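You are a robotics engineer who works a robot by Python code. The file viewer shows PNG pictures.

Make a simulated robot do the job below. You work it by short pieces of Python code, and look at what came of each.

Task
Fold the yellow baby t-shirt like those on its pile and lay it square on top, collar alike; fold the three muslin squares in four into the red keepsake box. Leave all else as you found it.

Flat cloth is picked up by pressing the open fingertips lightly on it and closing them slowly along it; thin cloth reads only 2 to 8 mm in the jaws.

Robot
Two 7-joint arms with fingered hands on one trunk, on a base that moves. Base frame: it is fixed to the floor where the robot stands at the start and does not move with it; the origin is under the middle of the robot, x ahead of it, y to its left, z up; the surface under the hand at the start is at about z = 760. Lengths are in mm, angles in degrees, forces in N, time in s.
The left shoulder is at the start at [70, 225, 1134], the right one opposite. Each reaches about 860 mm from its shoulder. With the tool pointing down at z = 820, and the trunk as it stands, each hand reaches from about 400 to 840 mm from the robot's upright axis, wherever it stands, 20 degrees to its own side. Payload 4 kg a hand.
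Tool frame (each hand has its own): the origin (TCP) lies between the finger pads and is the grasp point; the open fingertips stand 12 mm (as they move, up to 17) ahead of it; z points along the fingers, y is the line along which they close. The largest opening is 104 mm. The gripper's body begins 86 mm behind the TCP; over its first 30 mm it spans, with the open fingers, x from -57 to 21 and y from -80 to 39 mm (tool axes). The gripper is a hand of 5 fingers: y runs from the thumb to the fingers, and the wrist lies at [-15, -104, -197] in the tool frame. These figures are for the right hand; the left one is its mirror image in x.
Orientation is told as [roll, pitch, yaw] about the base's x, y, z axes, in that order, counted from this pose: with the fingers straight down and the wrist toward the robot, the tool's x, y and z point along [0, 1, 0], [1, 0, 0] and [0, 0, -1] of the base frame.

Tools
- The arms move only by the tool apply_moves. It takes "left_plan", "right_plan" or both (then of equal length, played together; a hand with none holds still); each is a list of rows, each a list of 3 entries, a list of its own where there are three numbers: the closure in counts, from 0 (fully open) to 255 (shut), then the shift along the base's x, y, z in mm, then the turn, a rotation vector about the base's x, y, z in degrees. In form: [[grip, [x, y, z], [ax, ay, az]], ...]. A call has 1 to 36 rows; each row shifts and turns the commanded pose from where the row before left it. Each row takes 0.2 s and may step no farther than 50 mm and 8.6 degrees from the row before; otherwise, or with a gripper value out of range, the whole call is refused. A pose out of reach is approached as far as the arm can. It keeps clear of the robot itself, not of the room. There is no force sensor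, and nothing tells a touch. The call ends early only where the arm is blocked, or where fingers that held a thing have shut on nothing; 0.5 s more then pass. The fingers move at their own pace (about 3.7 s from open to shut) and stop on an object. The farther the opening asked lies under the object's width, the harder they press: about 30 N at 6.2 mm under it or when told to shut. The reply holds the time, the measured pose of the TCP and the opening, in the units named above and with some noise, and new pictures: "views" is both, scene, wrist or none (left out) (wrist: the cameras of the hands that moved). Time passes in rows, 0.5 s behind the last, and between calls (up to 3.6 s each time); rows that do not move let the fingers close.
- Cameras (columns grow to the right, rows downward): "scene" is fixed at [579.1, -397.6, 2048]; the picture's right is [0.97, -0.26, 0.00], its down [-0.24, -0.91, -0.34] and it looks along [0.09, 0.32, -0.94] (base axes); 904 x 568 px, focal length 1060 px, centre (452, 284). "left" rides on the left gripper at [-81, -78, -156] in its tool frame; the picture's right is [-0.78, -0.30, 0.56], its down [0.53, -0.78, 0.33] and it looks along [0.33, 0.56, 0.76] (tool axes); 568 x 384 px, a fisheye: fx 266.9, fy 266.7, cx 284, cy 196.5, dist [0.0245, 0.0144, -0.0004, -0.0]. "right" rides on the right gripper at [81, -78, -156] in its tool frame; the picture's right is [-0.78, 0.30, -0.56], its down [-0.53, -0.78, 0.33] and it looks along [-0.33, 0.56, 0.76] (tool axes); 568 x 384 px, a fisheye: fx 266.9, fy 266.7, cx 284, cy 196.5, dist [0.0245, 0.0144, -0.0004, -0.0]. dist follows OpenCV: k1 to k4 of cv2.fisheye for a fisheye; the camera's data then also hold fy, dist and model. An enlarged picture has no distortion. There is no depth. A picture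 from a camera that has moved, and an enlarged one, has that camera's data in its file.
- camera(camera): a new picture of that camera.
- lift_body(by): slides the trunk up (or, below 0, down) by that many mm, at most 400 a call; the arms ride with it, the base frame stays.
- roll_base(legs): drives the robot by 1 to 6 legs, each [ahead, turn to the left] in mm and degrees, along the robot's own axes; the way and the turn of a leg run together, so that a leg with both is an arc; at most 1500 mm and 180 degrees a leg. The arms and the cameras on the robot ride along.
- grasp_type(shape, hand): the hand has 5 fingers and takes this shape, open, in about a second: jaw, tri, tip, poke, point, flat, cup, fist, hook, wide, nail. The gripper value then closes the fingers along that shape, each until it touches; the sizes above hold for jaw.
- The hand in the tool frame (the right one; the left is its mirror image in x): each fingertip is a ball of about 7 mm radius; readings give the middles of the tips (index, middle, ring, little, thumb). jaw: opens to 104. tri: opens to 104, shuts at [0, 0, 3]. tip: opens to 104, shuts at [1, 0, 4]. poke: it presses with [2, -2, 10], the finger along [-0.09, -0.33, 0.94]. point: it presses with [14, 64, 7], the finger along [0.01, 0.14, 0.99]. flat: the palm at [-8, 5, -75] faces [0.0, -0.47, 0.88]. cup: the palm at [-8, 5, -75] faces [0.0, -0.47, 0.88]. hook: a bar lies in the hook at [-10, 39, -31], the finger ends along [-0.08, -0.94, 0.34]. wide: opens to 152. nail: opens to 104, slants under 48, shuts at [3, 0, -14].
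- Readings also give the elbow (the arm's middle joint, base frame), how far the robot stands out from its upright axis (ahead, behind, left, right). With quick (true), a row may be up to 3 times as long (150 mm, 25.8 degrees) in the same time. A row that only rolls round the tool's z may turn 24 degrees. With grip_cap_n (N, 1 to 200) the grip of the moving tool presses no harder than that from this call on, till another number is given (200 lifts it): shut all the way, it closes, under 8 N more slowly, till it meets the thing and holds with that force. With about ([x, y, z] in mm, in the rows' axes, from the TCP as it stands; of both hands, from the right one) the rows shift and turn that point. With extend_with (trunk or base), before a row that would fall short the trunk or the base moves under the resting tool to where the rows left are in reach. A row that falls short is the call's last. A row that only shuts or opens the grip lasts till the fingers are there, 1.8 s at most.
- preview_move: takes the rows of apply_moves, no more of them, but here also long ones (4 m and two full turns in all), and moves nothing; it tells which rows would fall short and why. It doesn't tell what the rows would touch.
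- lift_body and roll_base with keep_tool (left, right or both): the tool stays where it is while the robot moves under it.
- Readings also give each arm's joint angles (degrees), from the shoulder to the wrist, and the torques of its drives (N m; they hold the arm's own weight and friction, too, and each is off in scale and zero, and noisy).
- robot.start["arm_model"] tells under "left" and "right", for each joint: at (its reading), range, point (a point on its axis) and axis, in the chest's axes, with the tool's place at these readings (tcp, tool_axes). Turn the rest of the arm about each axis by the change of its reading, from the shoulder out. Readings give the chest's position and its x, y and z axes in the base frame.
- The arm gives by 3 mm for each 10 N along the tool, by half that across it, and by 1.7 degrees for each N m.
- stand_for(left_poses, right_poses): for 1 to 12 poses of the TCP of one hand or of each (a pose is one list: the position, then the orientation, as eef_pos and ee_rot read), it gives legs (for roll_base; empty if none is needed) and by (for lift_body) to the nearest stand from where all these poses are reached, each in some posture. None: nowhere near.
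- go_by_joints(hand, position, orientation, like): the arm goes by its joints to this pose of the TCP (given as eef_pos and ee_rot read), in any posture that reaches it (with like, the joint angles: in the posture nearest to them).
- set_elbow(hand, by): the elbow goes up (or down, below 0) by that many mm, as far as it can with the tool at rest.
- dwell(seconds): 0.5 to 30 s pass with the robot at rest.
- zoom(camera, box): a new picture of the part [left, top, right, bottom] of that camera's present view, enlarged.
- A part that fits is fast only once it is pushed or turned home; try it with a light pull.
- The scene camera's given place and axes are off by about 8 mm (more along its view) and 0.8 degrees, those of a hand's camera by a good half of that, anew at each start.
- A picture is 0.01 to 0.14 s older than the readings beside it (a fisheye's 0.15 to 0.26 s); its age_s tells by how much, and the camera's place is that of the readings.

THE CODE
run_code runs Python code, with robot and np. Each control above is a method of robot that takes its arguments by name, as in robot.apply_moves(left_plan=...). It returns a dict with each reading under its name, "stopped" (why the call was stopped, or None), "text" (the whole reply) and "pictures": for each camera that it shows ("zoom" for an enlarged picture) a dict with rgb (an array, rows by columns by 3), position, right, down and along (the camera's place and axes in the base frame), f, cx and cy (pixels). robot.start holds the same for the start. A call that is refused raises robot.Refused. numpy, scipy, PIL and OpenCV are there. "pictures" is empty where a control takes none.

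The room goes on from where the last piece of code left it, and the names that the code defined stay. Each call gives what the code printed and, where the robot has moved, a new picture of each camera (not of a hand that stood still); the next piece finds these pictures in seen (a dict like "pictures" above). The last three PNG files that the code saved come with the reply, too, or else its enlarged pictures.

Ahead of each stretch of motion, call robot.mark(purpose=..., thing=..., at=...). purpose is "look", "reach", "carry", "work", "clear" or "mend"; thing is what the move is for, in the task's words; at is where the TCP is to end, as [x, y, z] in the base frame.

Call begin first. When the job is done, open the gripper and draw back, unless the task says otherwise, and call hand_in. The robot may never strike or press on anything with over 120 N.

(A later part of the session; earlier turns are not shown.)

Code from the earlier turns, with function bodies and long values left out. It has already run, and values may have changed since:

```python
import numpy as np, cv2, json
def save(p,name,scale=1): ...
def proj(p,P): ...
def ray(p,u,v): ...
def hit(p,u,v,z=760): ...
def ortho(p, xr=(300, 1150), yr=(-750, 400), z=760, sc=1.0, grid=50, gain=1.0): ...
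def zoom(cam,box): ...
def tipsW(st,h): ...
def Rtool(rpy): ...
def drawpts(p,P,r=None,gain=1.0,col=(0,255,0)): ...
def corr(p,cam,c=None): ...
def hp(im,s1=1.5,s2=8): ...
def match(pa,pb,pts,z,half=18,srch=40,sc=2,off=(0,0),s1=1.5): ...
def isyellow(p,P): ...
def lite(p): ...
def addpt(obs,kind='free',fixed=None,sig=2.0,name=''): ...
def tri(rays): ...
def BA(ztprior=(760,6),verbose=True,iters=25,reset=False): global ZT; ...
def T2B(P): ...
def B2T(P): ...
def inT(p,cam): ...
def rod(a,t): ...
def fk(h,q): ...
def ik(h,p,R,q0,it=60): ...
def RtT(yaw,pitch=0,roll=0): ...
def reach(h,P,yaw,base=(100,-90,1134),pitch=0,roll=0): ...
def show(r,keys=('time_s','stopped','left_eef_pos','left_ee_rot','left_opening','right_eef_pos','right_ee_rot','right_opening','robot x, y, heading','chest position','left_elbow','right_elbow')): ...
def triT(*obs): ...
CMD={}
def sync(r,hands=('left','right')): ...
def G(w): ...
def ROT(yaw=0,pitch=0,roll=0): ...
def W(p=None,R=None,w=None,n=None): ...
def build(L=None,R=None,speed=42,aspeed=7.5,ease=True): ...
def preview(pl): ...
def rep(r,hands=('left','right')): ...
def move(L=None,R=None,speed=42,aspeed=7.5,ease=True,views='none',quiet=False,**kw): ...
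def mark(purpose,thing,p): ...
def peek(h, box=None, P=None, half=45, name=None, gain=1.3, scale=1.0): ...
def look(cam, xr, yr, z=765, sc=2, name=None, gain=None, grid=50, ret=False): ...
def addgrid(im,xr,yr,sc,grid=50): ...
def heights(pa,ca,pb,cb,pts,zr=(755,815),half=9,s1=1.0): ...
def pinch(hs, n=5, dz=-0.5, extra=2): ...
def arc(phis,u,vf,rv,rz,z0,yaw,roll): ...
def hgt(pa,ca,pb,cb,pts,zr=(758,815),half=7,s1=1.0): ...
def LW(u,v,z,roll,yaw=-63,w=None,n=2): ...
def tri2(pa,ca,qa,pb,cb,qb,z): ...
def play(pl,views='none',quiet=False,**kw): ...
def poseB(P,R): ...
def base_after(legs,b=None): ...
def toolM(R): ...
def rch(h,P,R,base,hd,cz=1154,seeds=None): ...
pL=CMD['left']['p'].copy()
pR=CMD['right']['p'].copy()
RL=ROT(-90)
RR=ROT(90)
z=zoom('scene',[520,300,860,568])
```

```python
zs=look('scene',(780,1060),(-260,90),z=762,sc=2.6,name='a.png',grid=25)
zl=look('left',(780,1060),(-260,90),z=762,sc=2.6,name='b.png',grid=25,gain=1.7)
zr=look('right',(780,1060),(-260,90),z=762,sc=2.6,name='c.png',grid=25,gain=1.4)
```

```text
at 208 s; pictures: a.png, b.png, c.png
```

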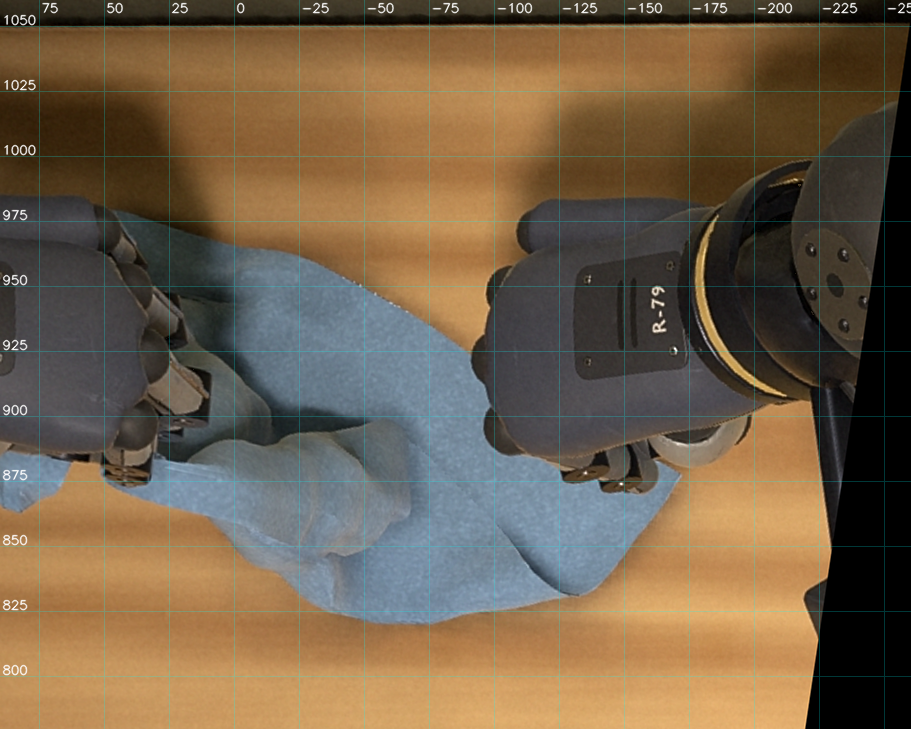

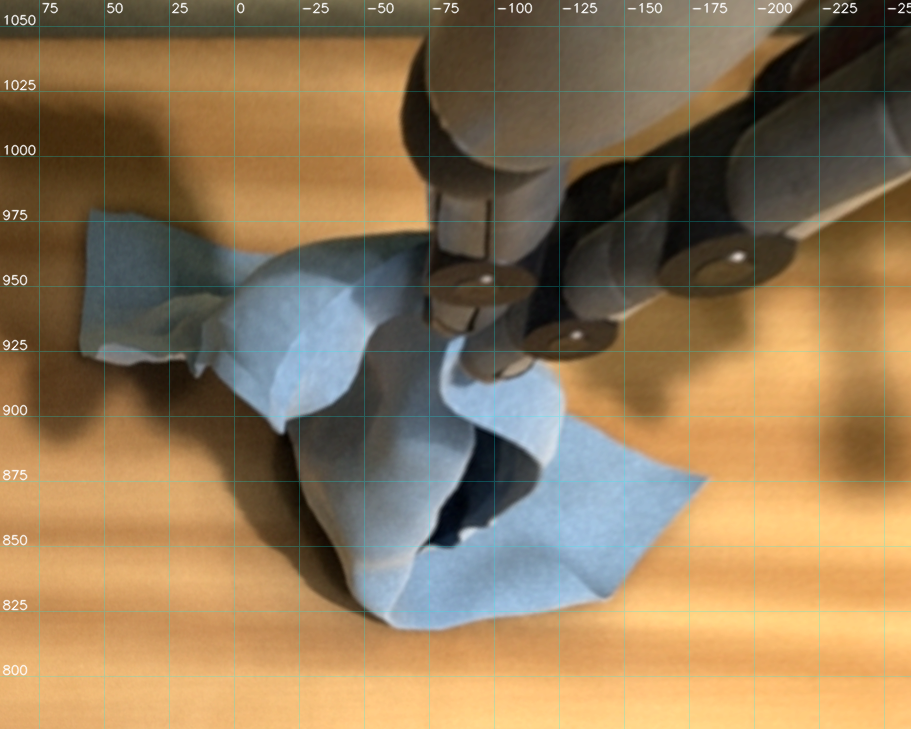

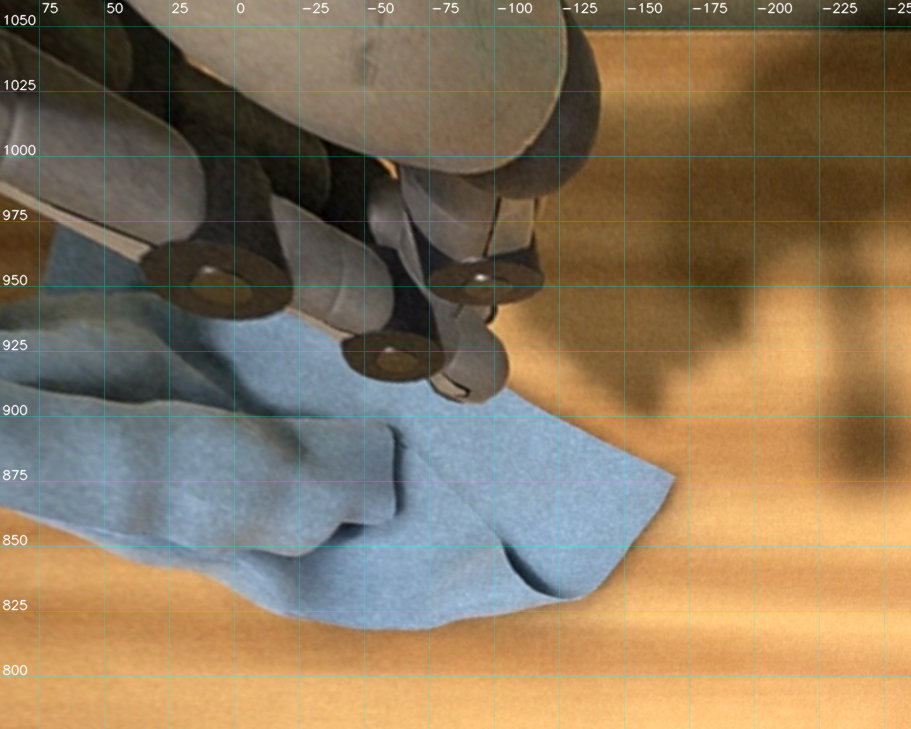

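```python
mark('mend','blue muslin square: draw it flat toward me to free two clean corners',[640,20,790])
r=move(L=[W([745,15,850],n=4),W([645,22,788],n=4)],R=[W([860,-185,900],w=32,n=4),W([862,-170,860],n=4)],quiet=True)
mark('reach','blue muslin square: its two far corners',[870,10,773])
r=move(L=[W(w=32,n=4),W([660,26,840],n=2),W([820,35,860],n=4),W(n=1)])
zs=look('scene',(600,1000),(-260,130),z=762,sc=2.2,name='a.png',grid=25)
zl=look('left',(600,1000),(-260,130),z=762,sc=2.2,name='b.png',grid=25,gain=1.7)
zr=look('right',(600,1000),(-260,130),z=762,sc=2.2,name='c.png',grid=25,gain=1.4)
```

```text
t 213.3 left [820.9  34.4 859.8] err [ 0.9 -0.6 -0.2] [0.1 0.1 0.1] open 33.4 elbowT [ 640.  379. 1077.] chestz 1154.7
    q [75.9, 15.8, -86.3, 78.6, 101.0, -58.2, -43.0] tq [17.8, -0.88, 6.13, 1.16, 0.34, 0.64, 0.11] 
    tips [[-5.9, 23.0, 3.5], [10.7, 22.4, 4.1], [27.6, 22.7, -0.2], [42.0, 25.4, -12.0], [-0.8, -23.8, 2.1]]
at 213 s; pictures: scene, right, left, a.png, b.png, c.png
```

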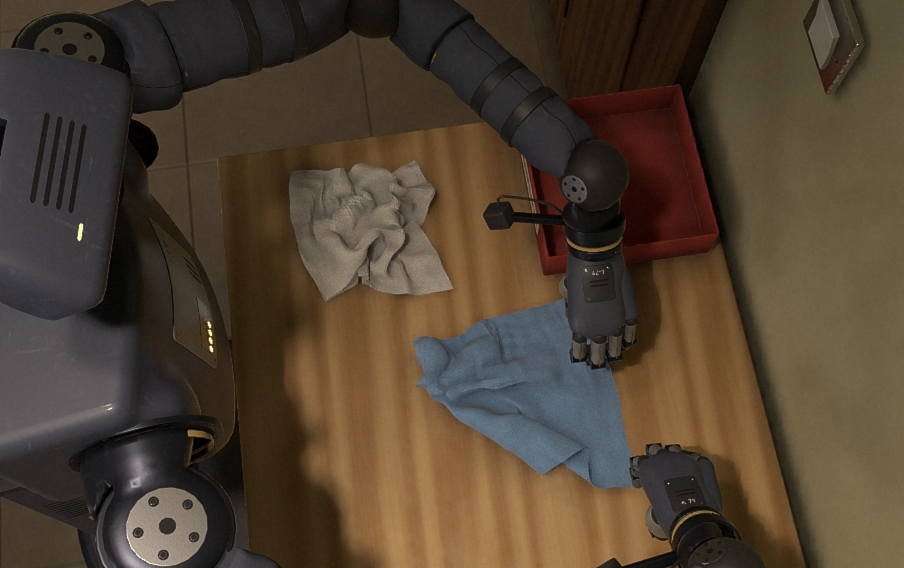

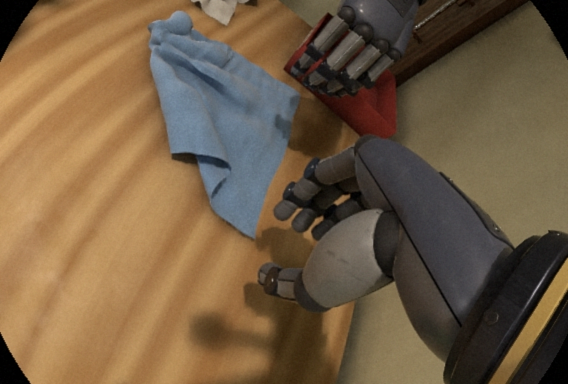

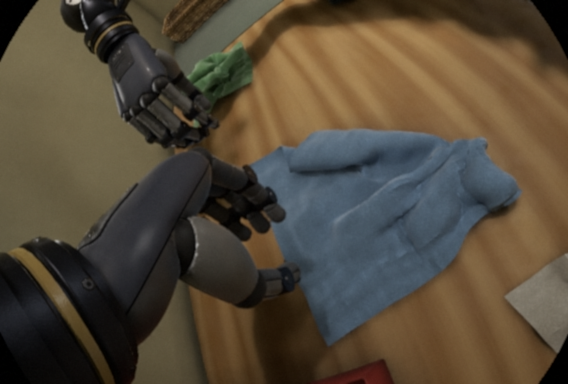

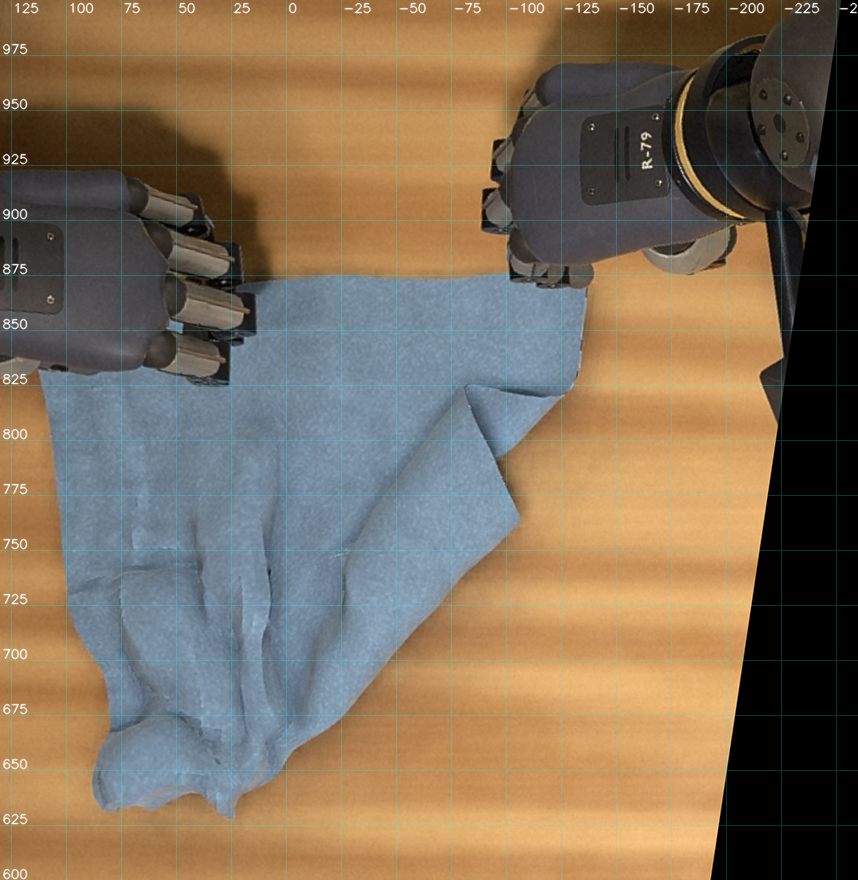

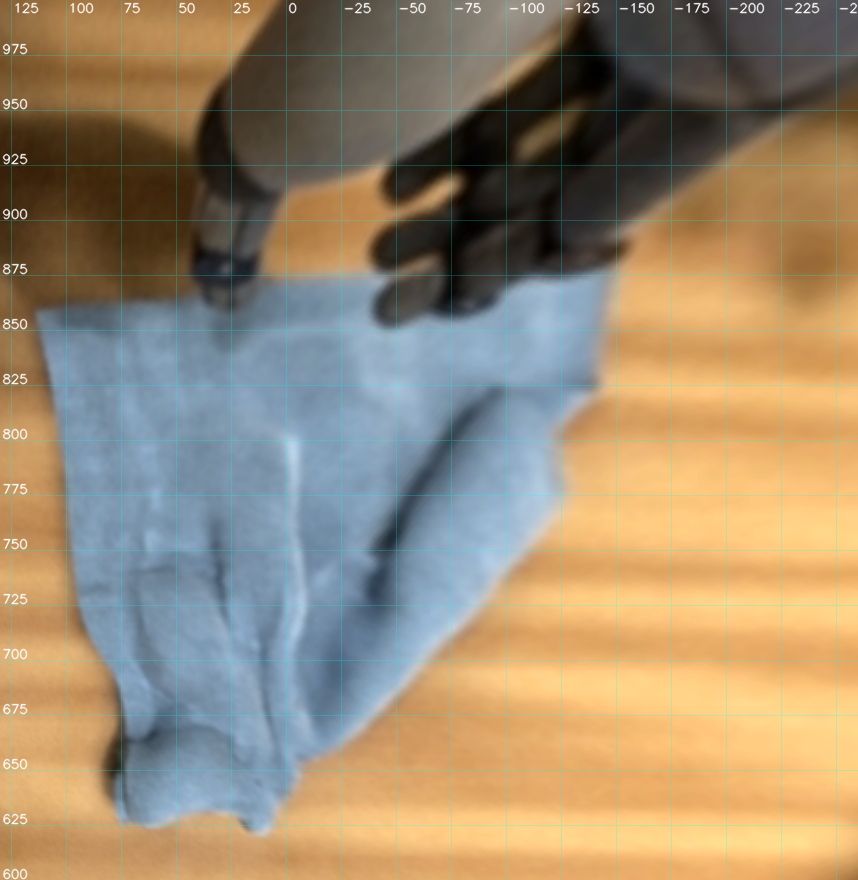

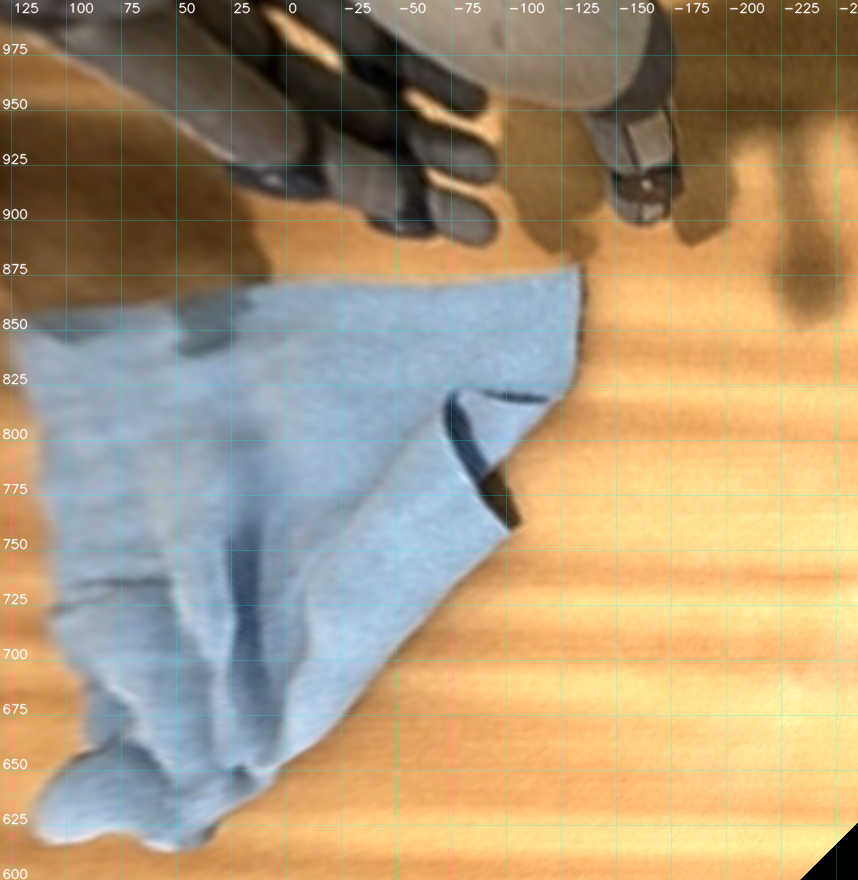

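```python
RL=ROT(-8,-1.0); RR=ROT(8,-1.0)
mark('reach','blue muslin square: its two far corners',[831,88,772])
pl=build(L=[W([829,84,835],ROT(-14,-1),w=30),W([831,88,800],RL,n=2),W([831,88,772.2],RL,n=3)],R=[W([848,-122,835],ROT(14,-1),w=30),W([848,-112,800],RR,n=2),W([848,-111,772.2],RR,n=3)],aspeed=8.2)
preview(pl)
```

```text
every row is in reach
left fingertips at the last pose, as now bent (base frame): [[857.0, -21.0, 768.0], [862.0, -4.0, 768.0], [866.0, 12.0, 772.0], [872.0, 25.0, 784.0], [813.0, -3.0, 768.0]]
right fingertips at the last pose, as now bent (base frame): [[853.0, -202.0, 768.0], [853.0, -219.0, 768.0], [854.0, -236.0, 772.0], [856.0, -251.0, 784.0], [806.0, -209.0, 768.0]]
at 213 s; pictures: scene
```

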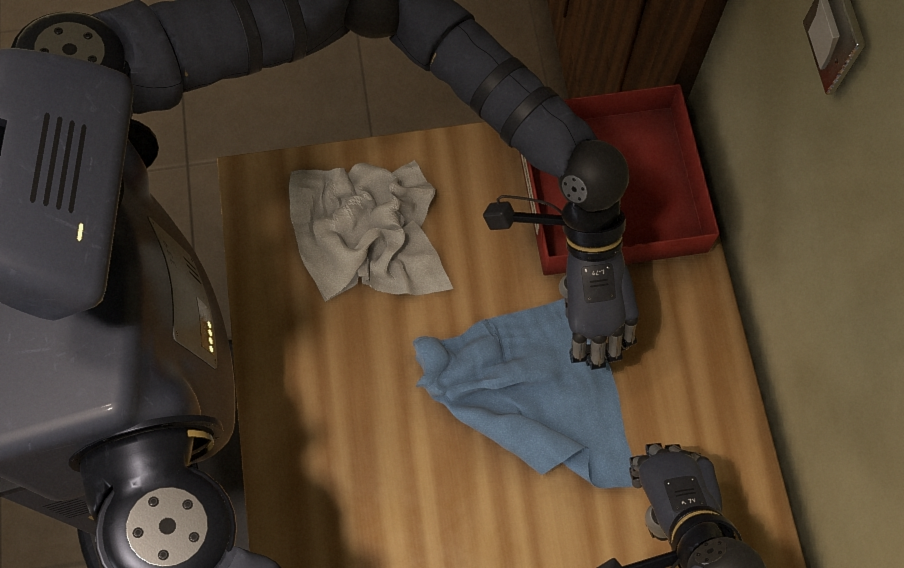

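```python
r=play(pl)
z3=peek('left',P=[835,88,765],half=70,name='a.png',gain=1.8,scale=1.2)
z4=peek('right',P=[850,-111,765],half=70,name='b.png',gain=1.5,scale=1.2)
```

```text
t 216.8 left [832.3  88.  772.6] err [ 1.3 -0.   0.4] [ 0.1 -0.   0.2] open 30.9 elbowT [ 610.  399. 1021.] chestz 1155.4
    q [65.1, 20.3, -93.0, 96.9, 28.6, -67.0, 73.2] tq [14.5, -1.04, 5.41, 2.46, -0.28, 0.15, 0.09] 
    tips [[-6.3, 22.5, 4.3], [11.4, 21.8, 3.9], [27.6, 22.7, -0.2], [41.9, 24.5, -12.0], [-0.4, -23.1, 2.9]]
t 216.8 right [ 848.2 -110.4  773. ] err [0.2 0.6 0.8] [-0.1  0.1  0. ] open 28.5 elbowT [ 623. -411. 1060.] chestz 1155.4
    q [62.7, 54.8, -91.7, 112.4, 27.2, -60.2, 76.8] tq [13.05, 3.21, 7.92, 0.9, -0.45, 0.02, -0.14] 
    tips [[5.6, 22.4, 3.7], [-10.5, 22.3, 3.8], [-27.2, 22.9, 0.5], [-43.2, 24.7, -12.3], [-1.2, -22.5, 2.8]]
at 217 s; pictures: scene, right, left, a.png, b.png
```

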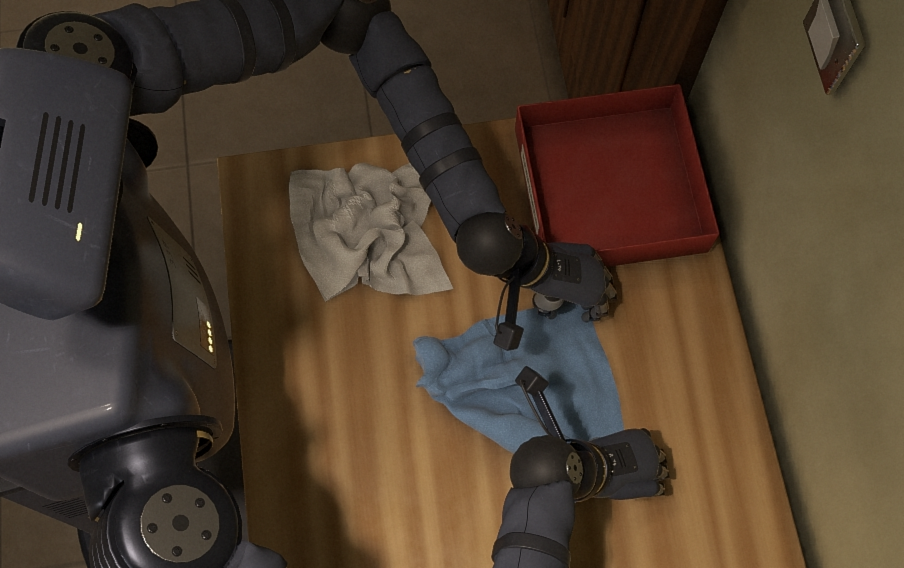

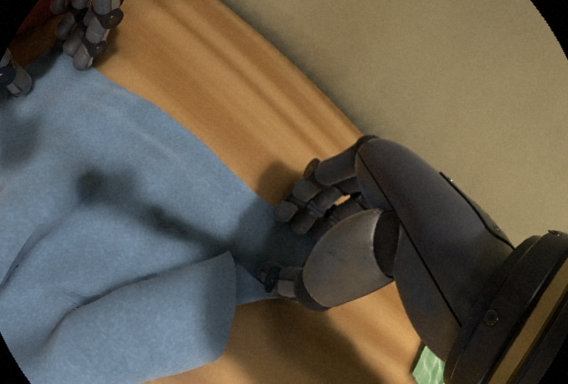

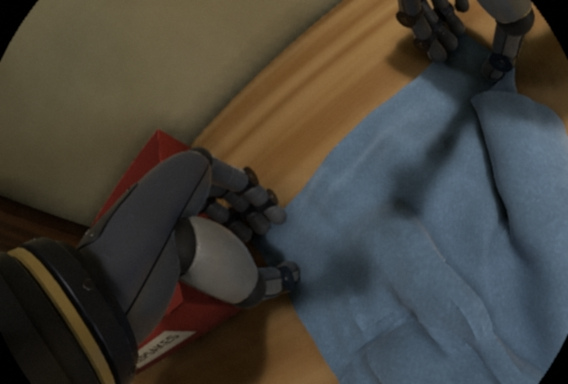

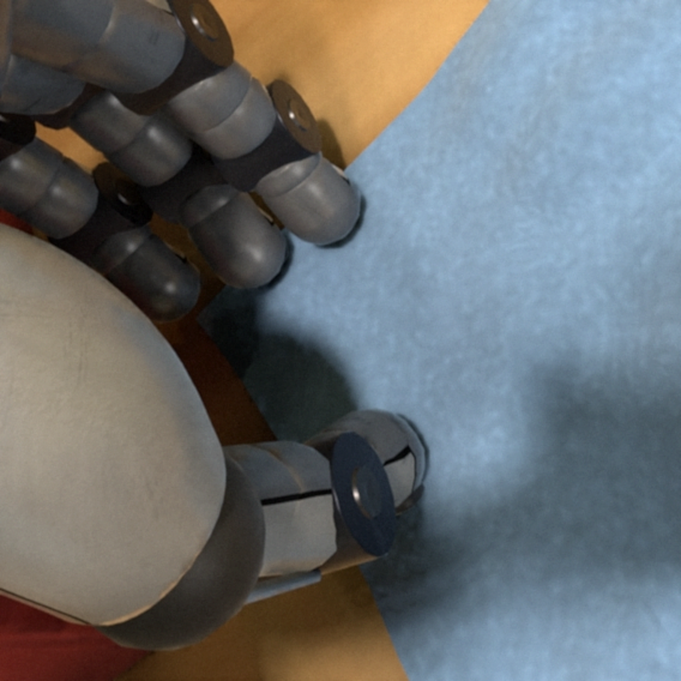

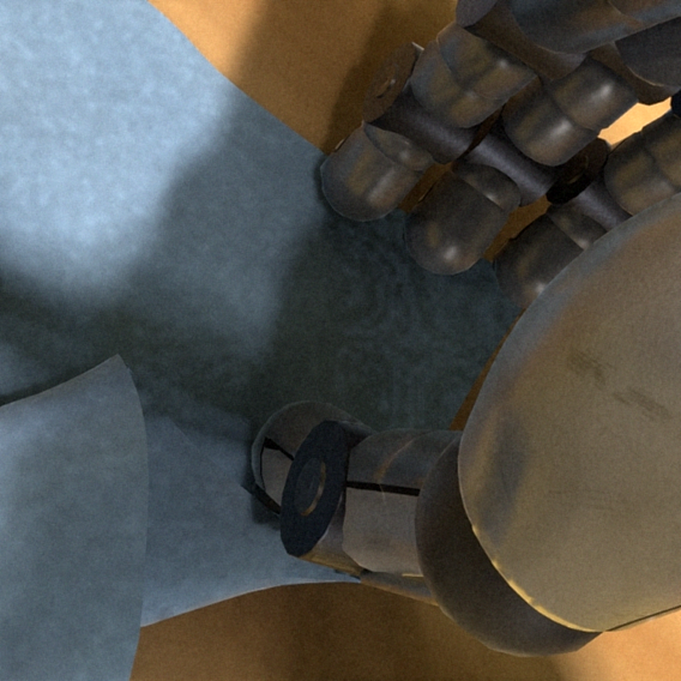

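```python
r=pinch({'left':-1,'right':-1},n=6,dz=-0.7)
z3=peek('left',P=CMD['left']['p'],half=60,name='a.png',gain=2.0,scale=1.2)
z4=peek('right',P=CMD['right']['p'],half=60,name='b.png',gain=1.8,scale=1.2)
```

```text
t 218.5 left [817.4  90.1 773.5] err [ 1.8 -0.1  2. ] [ 0.1 -0.1  0.2] open 0.0 elbowT [ 607.  407. 1022.] chestz 1154.6
    q [65.2, 21.7, -94.1, 100.4, 27.6, -68.4, 75.3] tq [12.84, -0.03, 4.38, 1.93, -0.11, -0.05, 0.06] 
    tips [[-6.1, 3.0, 4.4], [10.8, 2.6, 5.2], [28.0, 1.2, -0.7], [41.1, 2.0, -12.0], [-0.4, -9.2, 4.4]]
t 218.5 right [ 833.7 -112.7  773.3] err [0.5 0.4 1.8] [ 0. -0. -0.] open 0.0 elbowT [ 615. -417. 1060.] chestz 1154.6
    q [61.7, 56.3, -91.7, 115.3, 25.7, -61.4, 78.1] tq [11.66, 4.21, 6.92, 0.52, -0.45, -0.09, -0.26] 
    tips [[6.6, 2.9, 3.3], [-10.4, 1.1, 4.7], [-27.8, -0.5, 1.2], [-42.2, 2.5, -11.9], [-0.3, -5.2, 4.2]]
at 219 s; pictures: scene, right, left, a.png, b.png
```

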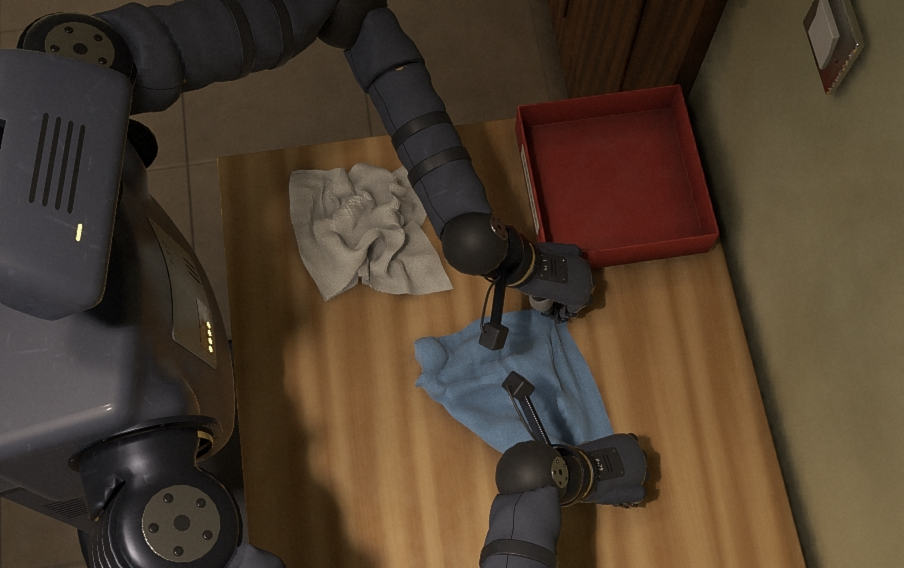

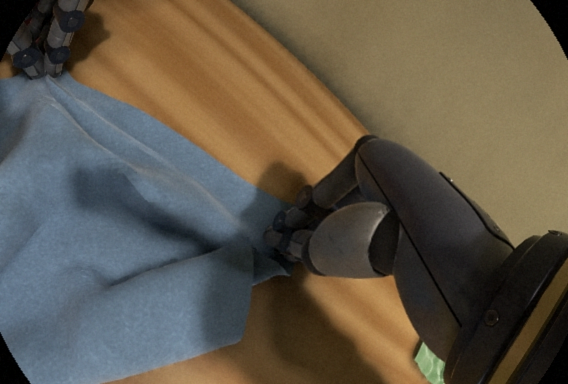

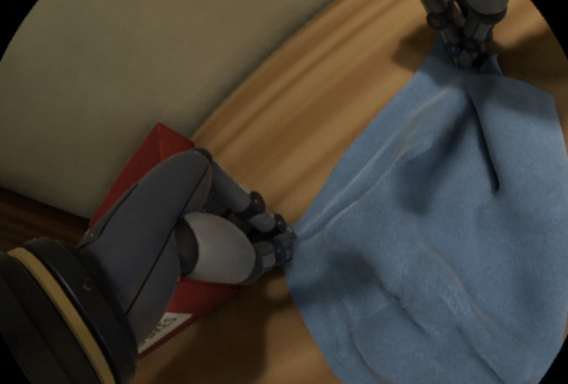

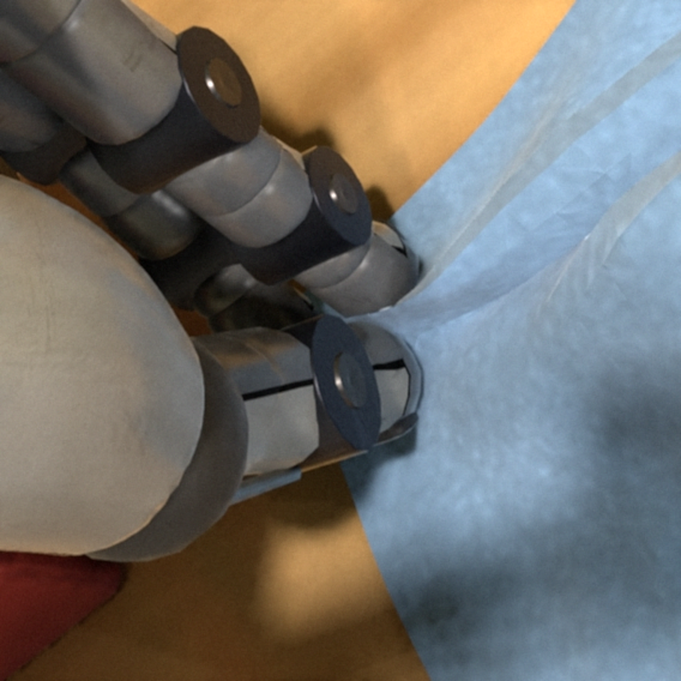

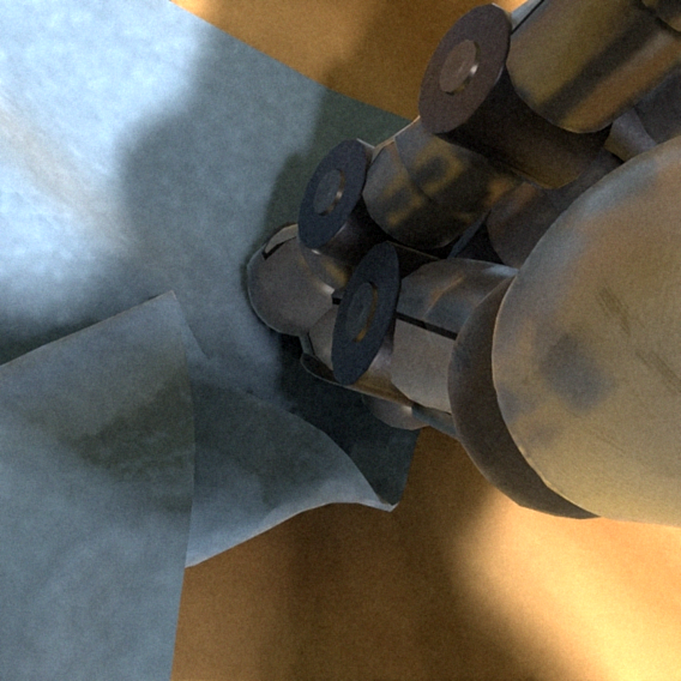

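```python
zr=look('right',(780,900),(-170,-40),z=762,sc=6,name='a.png',grid=10,gain=1.8)
z3=peek('left',P=[840,-112,765],half=35,name='b.png',gain=2.4,scale=1.2)
```

```text
at 222 s; pictures: a.png, b.png
```

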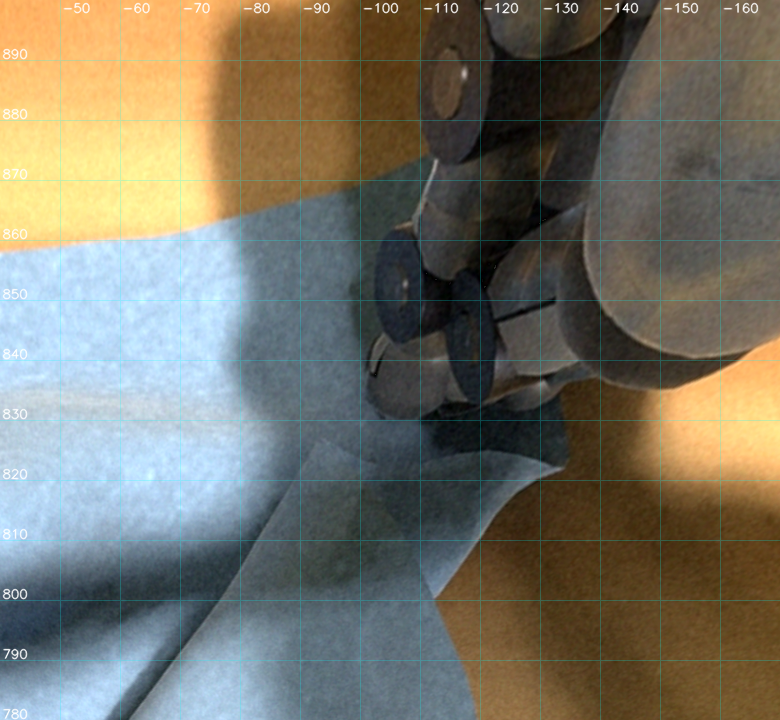

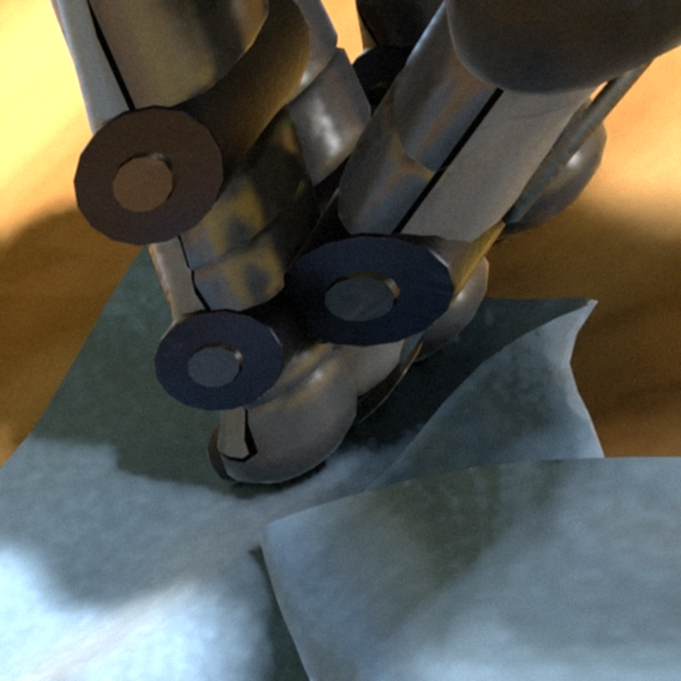

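```python
mark('mend','blue muslin square: pinch its far right corner again',[835,-115,771])
RR=ROT(10,-0.3)
r=move(R=[W([838,-113,779],RR,w=28,n=2),W([848,-113,778],RR,n=3),W([848,-113,771.2],RR,n=2)],ease=False)
z4=peek('right',P=[850,-111,765],half=60,name='a.png',gain=1.8,scale=1.2)
z3=peek('left',P=[845,-112,765],half=35,name='b.png',gain=2.4,scale=1.2)
```

```text
t 223.3 right [ 848.  -113.5  772.7] err [ 0.  -0.5  1.5] [ 0.1  0.1 -0.1] open 28.2 elbowT [ 620. -414. 1062.] chestz 1154.6
    q [62.7, 55.7, -91.3, 112.0, 29.2, -58.3, 73.6] tq [12.45, 3.22, 8.01, 1.14, -0.37, 0.16, -0.24] 
    tips [[5.6, 21.2, 3.9], [-11.5, 21.8, 3.9], [-27.1, 21.8, 1.0], [-43.3, 24.1, -12.1], [-0.2, -22.0, 3.0]]
at 223 s; pictures: scene, right, a.png, b.png
```

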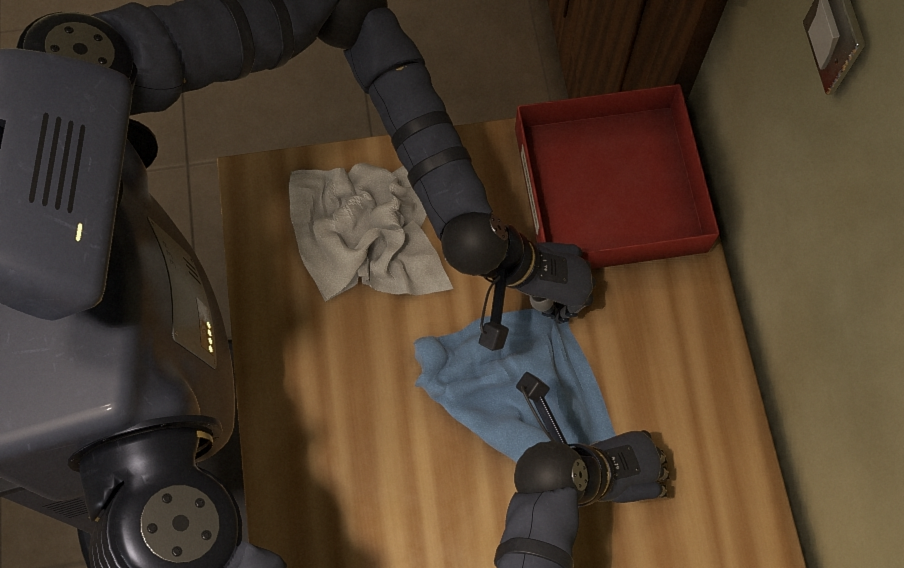

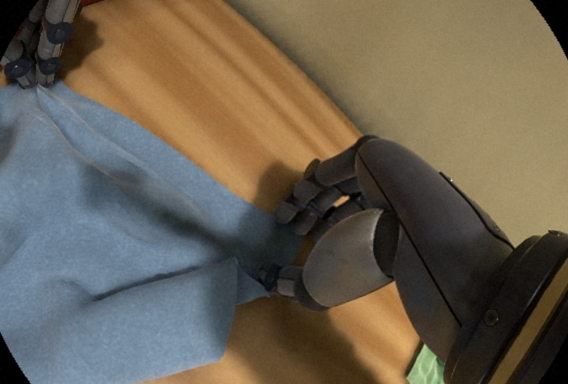

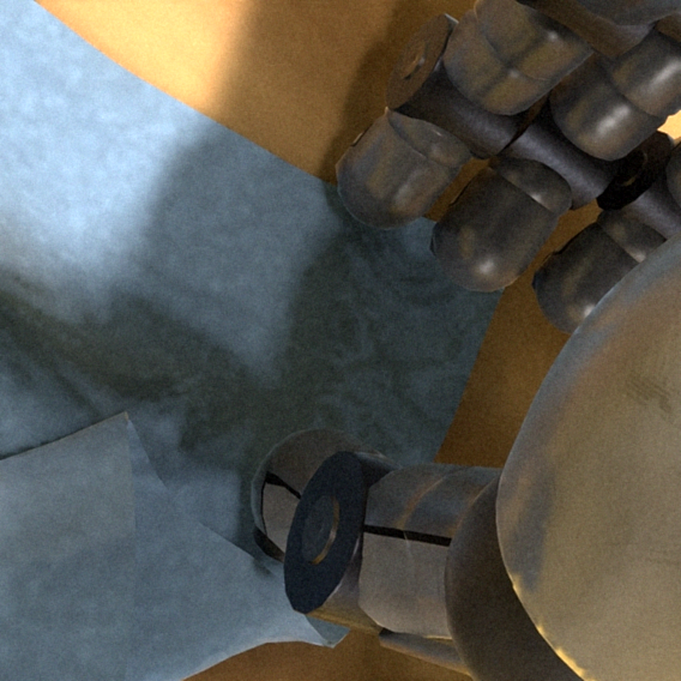

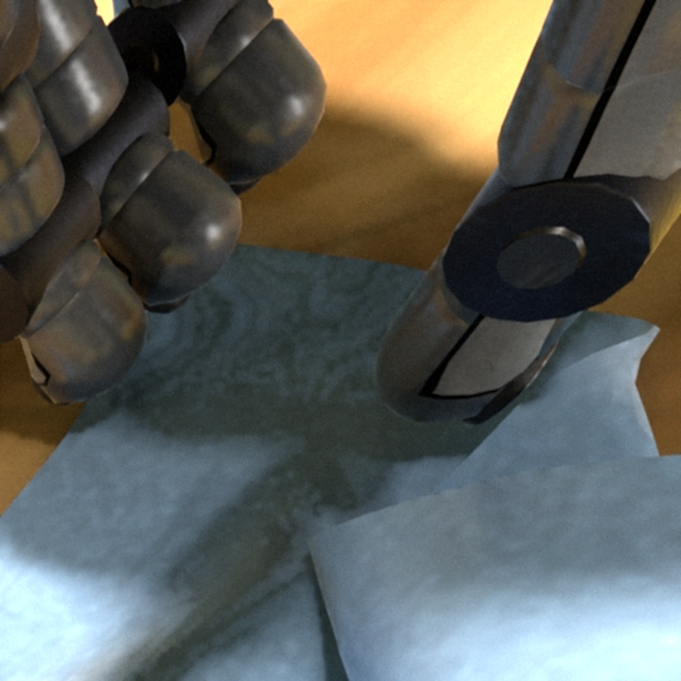

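```python
RR=ROT(10,-0.7)
r=move(R=[W([847,-113,777],RR,n=1),W([841,-111,777],RR,n=1),W([840.5,-111,771.2],RR,n=2)],ease=False)
z3=peek('left',P=[842,-112,765],half=35,name='a.png',gain=2.4,scale=1.2)
r=pinch({'right':-1},n=6,dz=0)
z3=peek('left',P=[835,-112,765],half=35,name='b.png',gain=2.4,scale=1.2)
z4=peek('right',P=CMD['right']['p'],half=60,name='c.png',gain=1.8,scale=1.2)
```

```text
t 224.3 right [ 840.6 -111.   772.9] err [ 0.1 -0.   1.7] [ 0.   0.  -0.1] open 28.3 elbowT [ 619. -415. 1063.] chestz 1154.2
    q [63.4, 55.9, -92.9, 113.7, 27.4, -59.0, 75.9] tq [12.46, 3.38, 7.53, 0.73, -0.34, 0.01, -0.2] 
    tips [[5.6, 21.2, 3.9], [-11.5, 21.8, 3.9], [-27.1, 21.8, 1.0], [-43.3, 24.1, -12.1], [-0.2, -22.0, 3.0]]
t 226.0 right [ 825.5 -113.6  773.3] err [-0.7 -0.   2.1] [-0.   0.1 -0. ] open 0.0 elbowT [ 613. -421. 1063.] chestz 1154.2
    q [62.3, 57.4, -92.8, 116.6, 26.0, -60.1, 77.0] tq [11.58, 3.62, 7.12, 0.75, -0.31, -0.1, -0.2] 
    tips [[5.6, 5.0, 5.1], [-11.9, 2.3, 5.0], [-26.5, -0.6, 1.4], [-43.7, 1.9, -12.8], [0.1, -4.9, 4.0]]
at 226 s; pictures: scene, right, a.png, b.png, c.png
```

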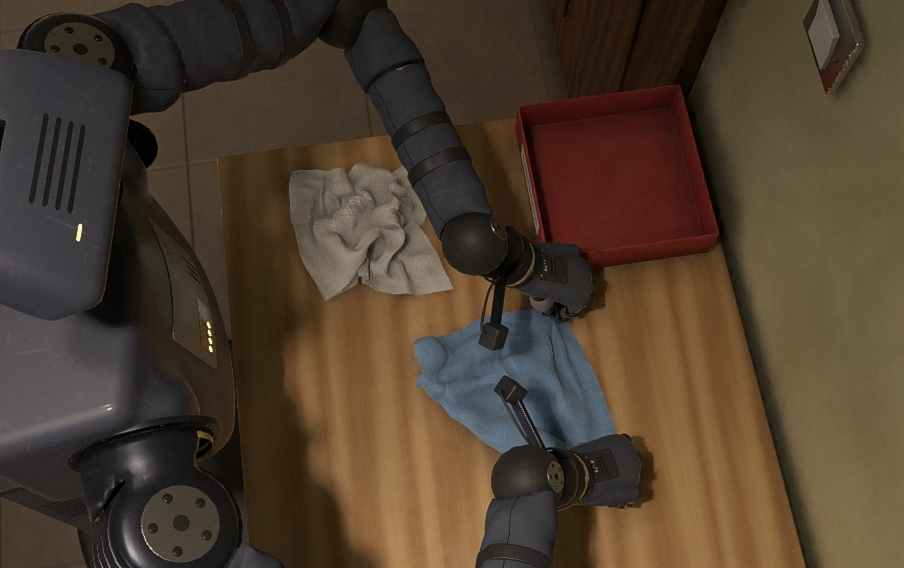

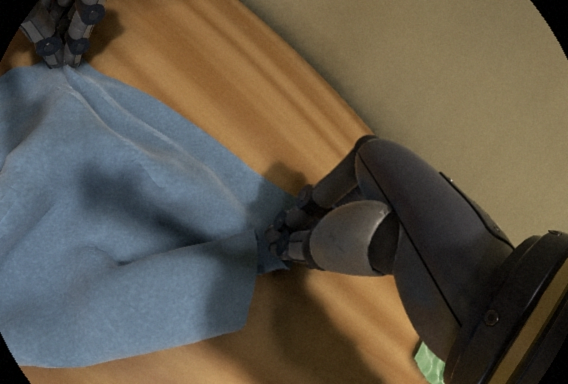

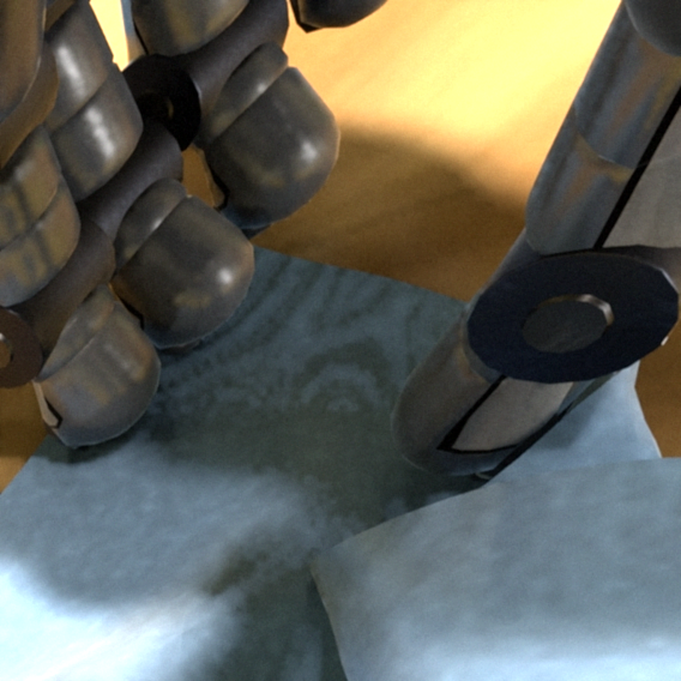

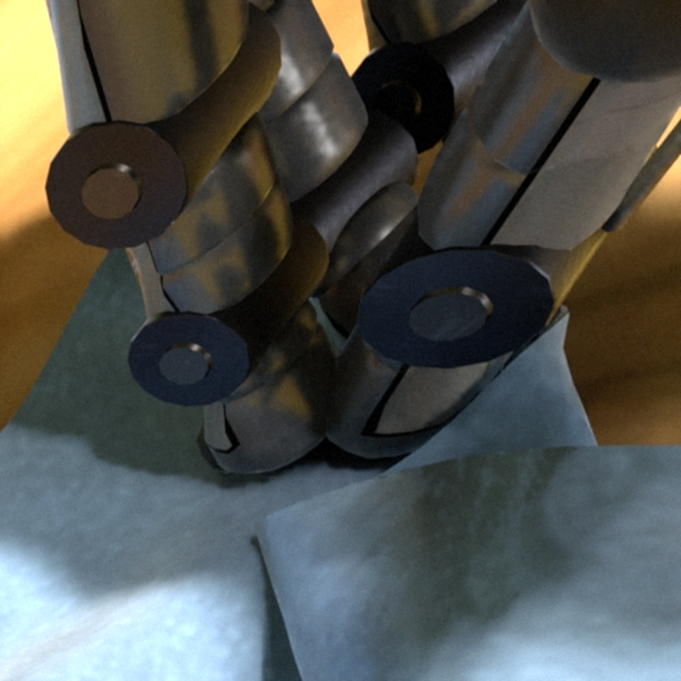

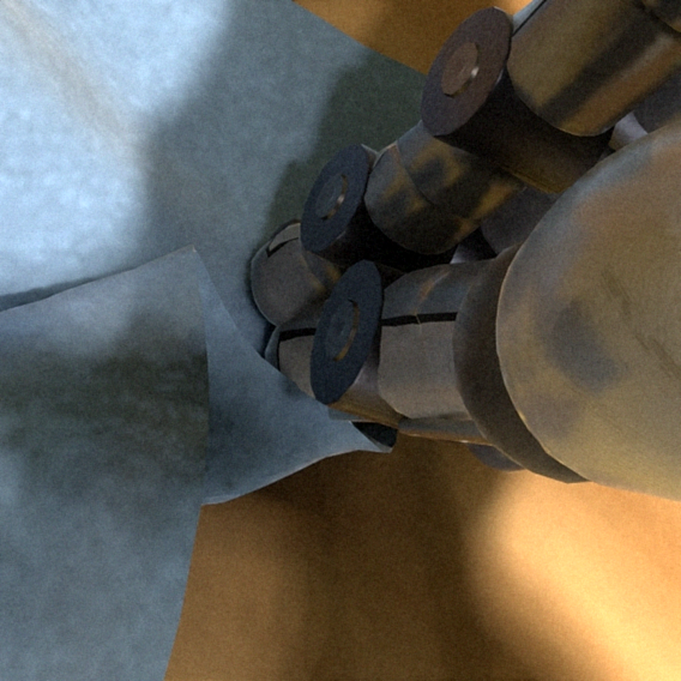

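```python
RR=ROT(10,-1.0)
r=move(R=[W([826,-113,777],RR,w=44,n=1),W([830,-112,777],RR,n=4),W([833,-111,776],RR,n=3),W([833,-111,771.2],RR,n=2)],ease=False)
z3=peek('left',P=[835,-112,765],half=40,name='a.png',gain=2.4,scale=1.3)
z4=peek('right',P=CMD['right']['p'],half=60,name='c.png',gain=1.8,scale=1.2)
```

```text
t 230.9 right [ 832.8 -110.9  772.6] err [-0.2  0.1  1.4] [-0.1  0.3 -0.1] open 43.4 elbowT [ 616. -417. 1061.] chestz 1154.2
    q [62.4, 56.4, -92.3, 115.1, 26.6, -59.9, 76.3] tq [12.36, 2.9, 7.43, 0.73, -0.36, 0.12, -0.2] 
    tips [[5.7, 28.4, 4.5], [-11.5, 29.0, 3.8], [-27.0, 30.4, -0.4], [-41.5, 32.0, -11.8], [0.3, -30.1, 2.7]]
at 231 s; pictures: scene, right, a.png, c.png
```

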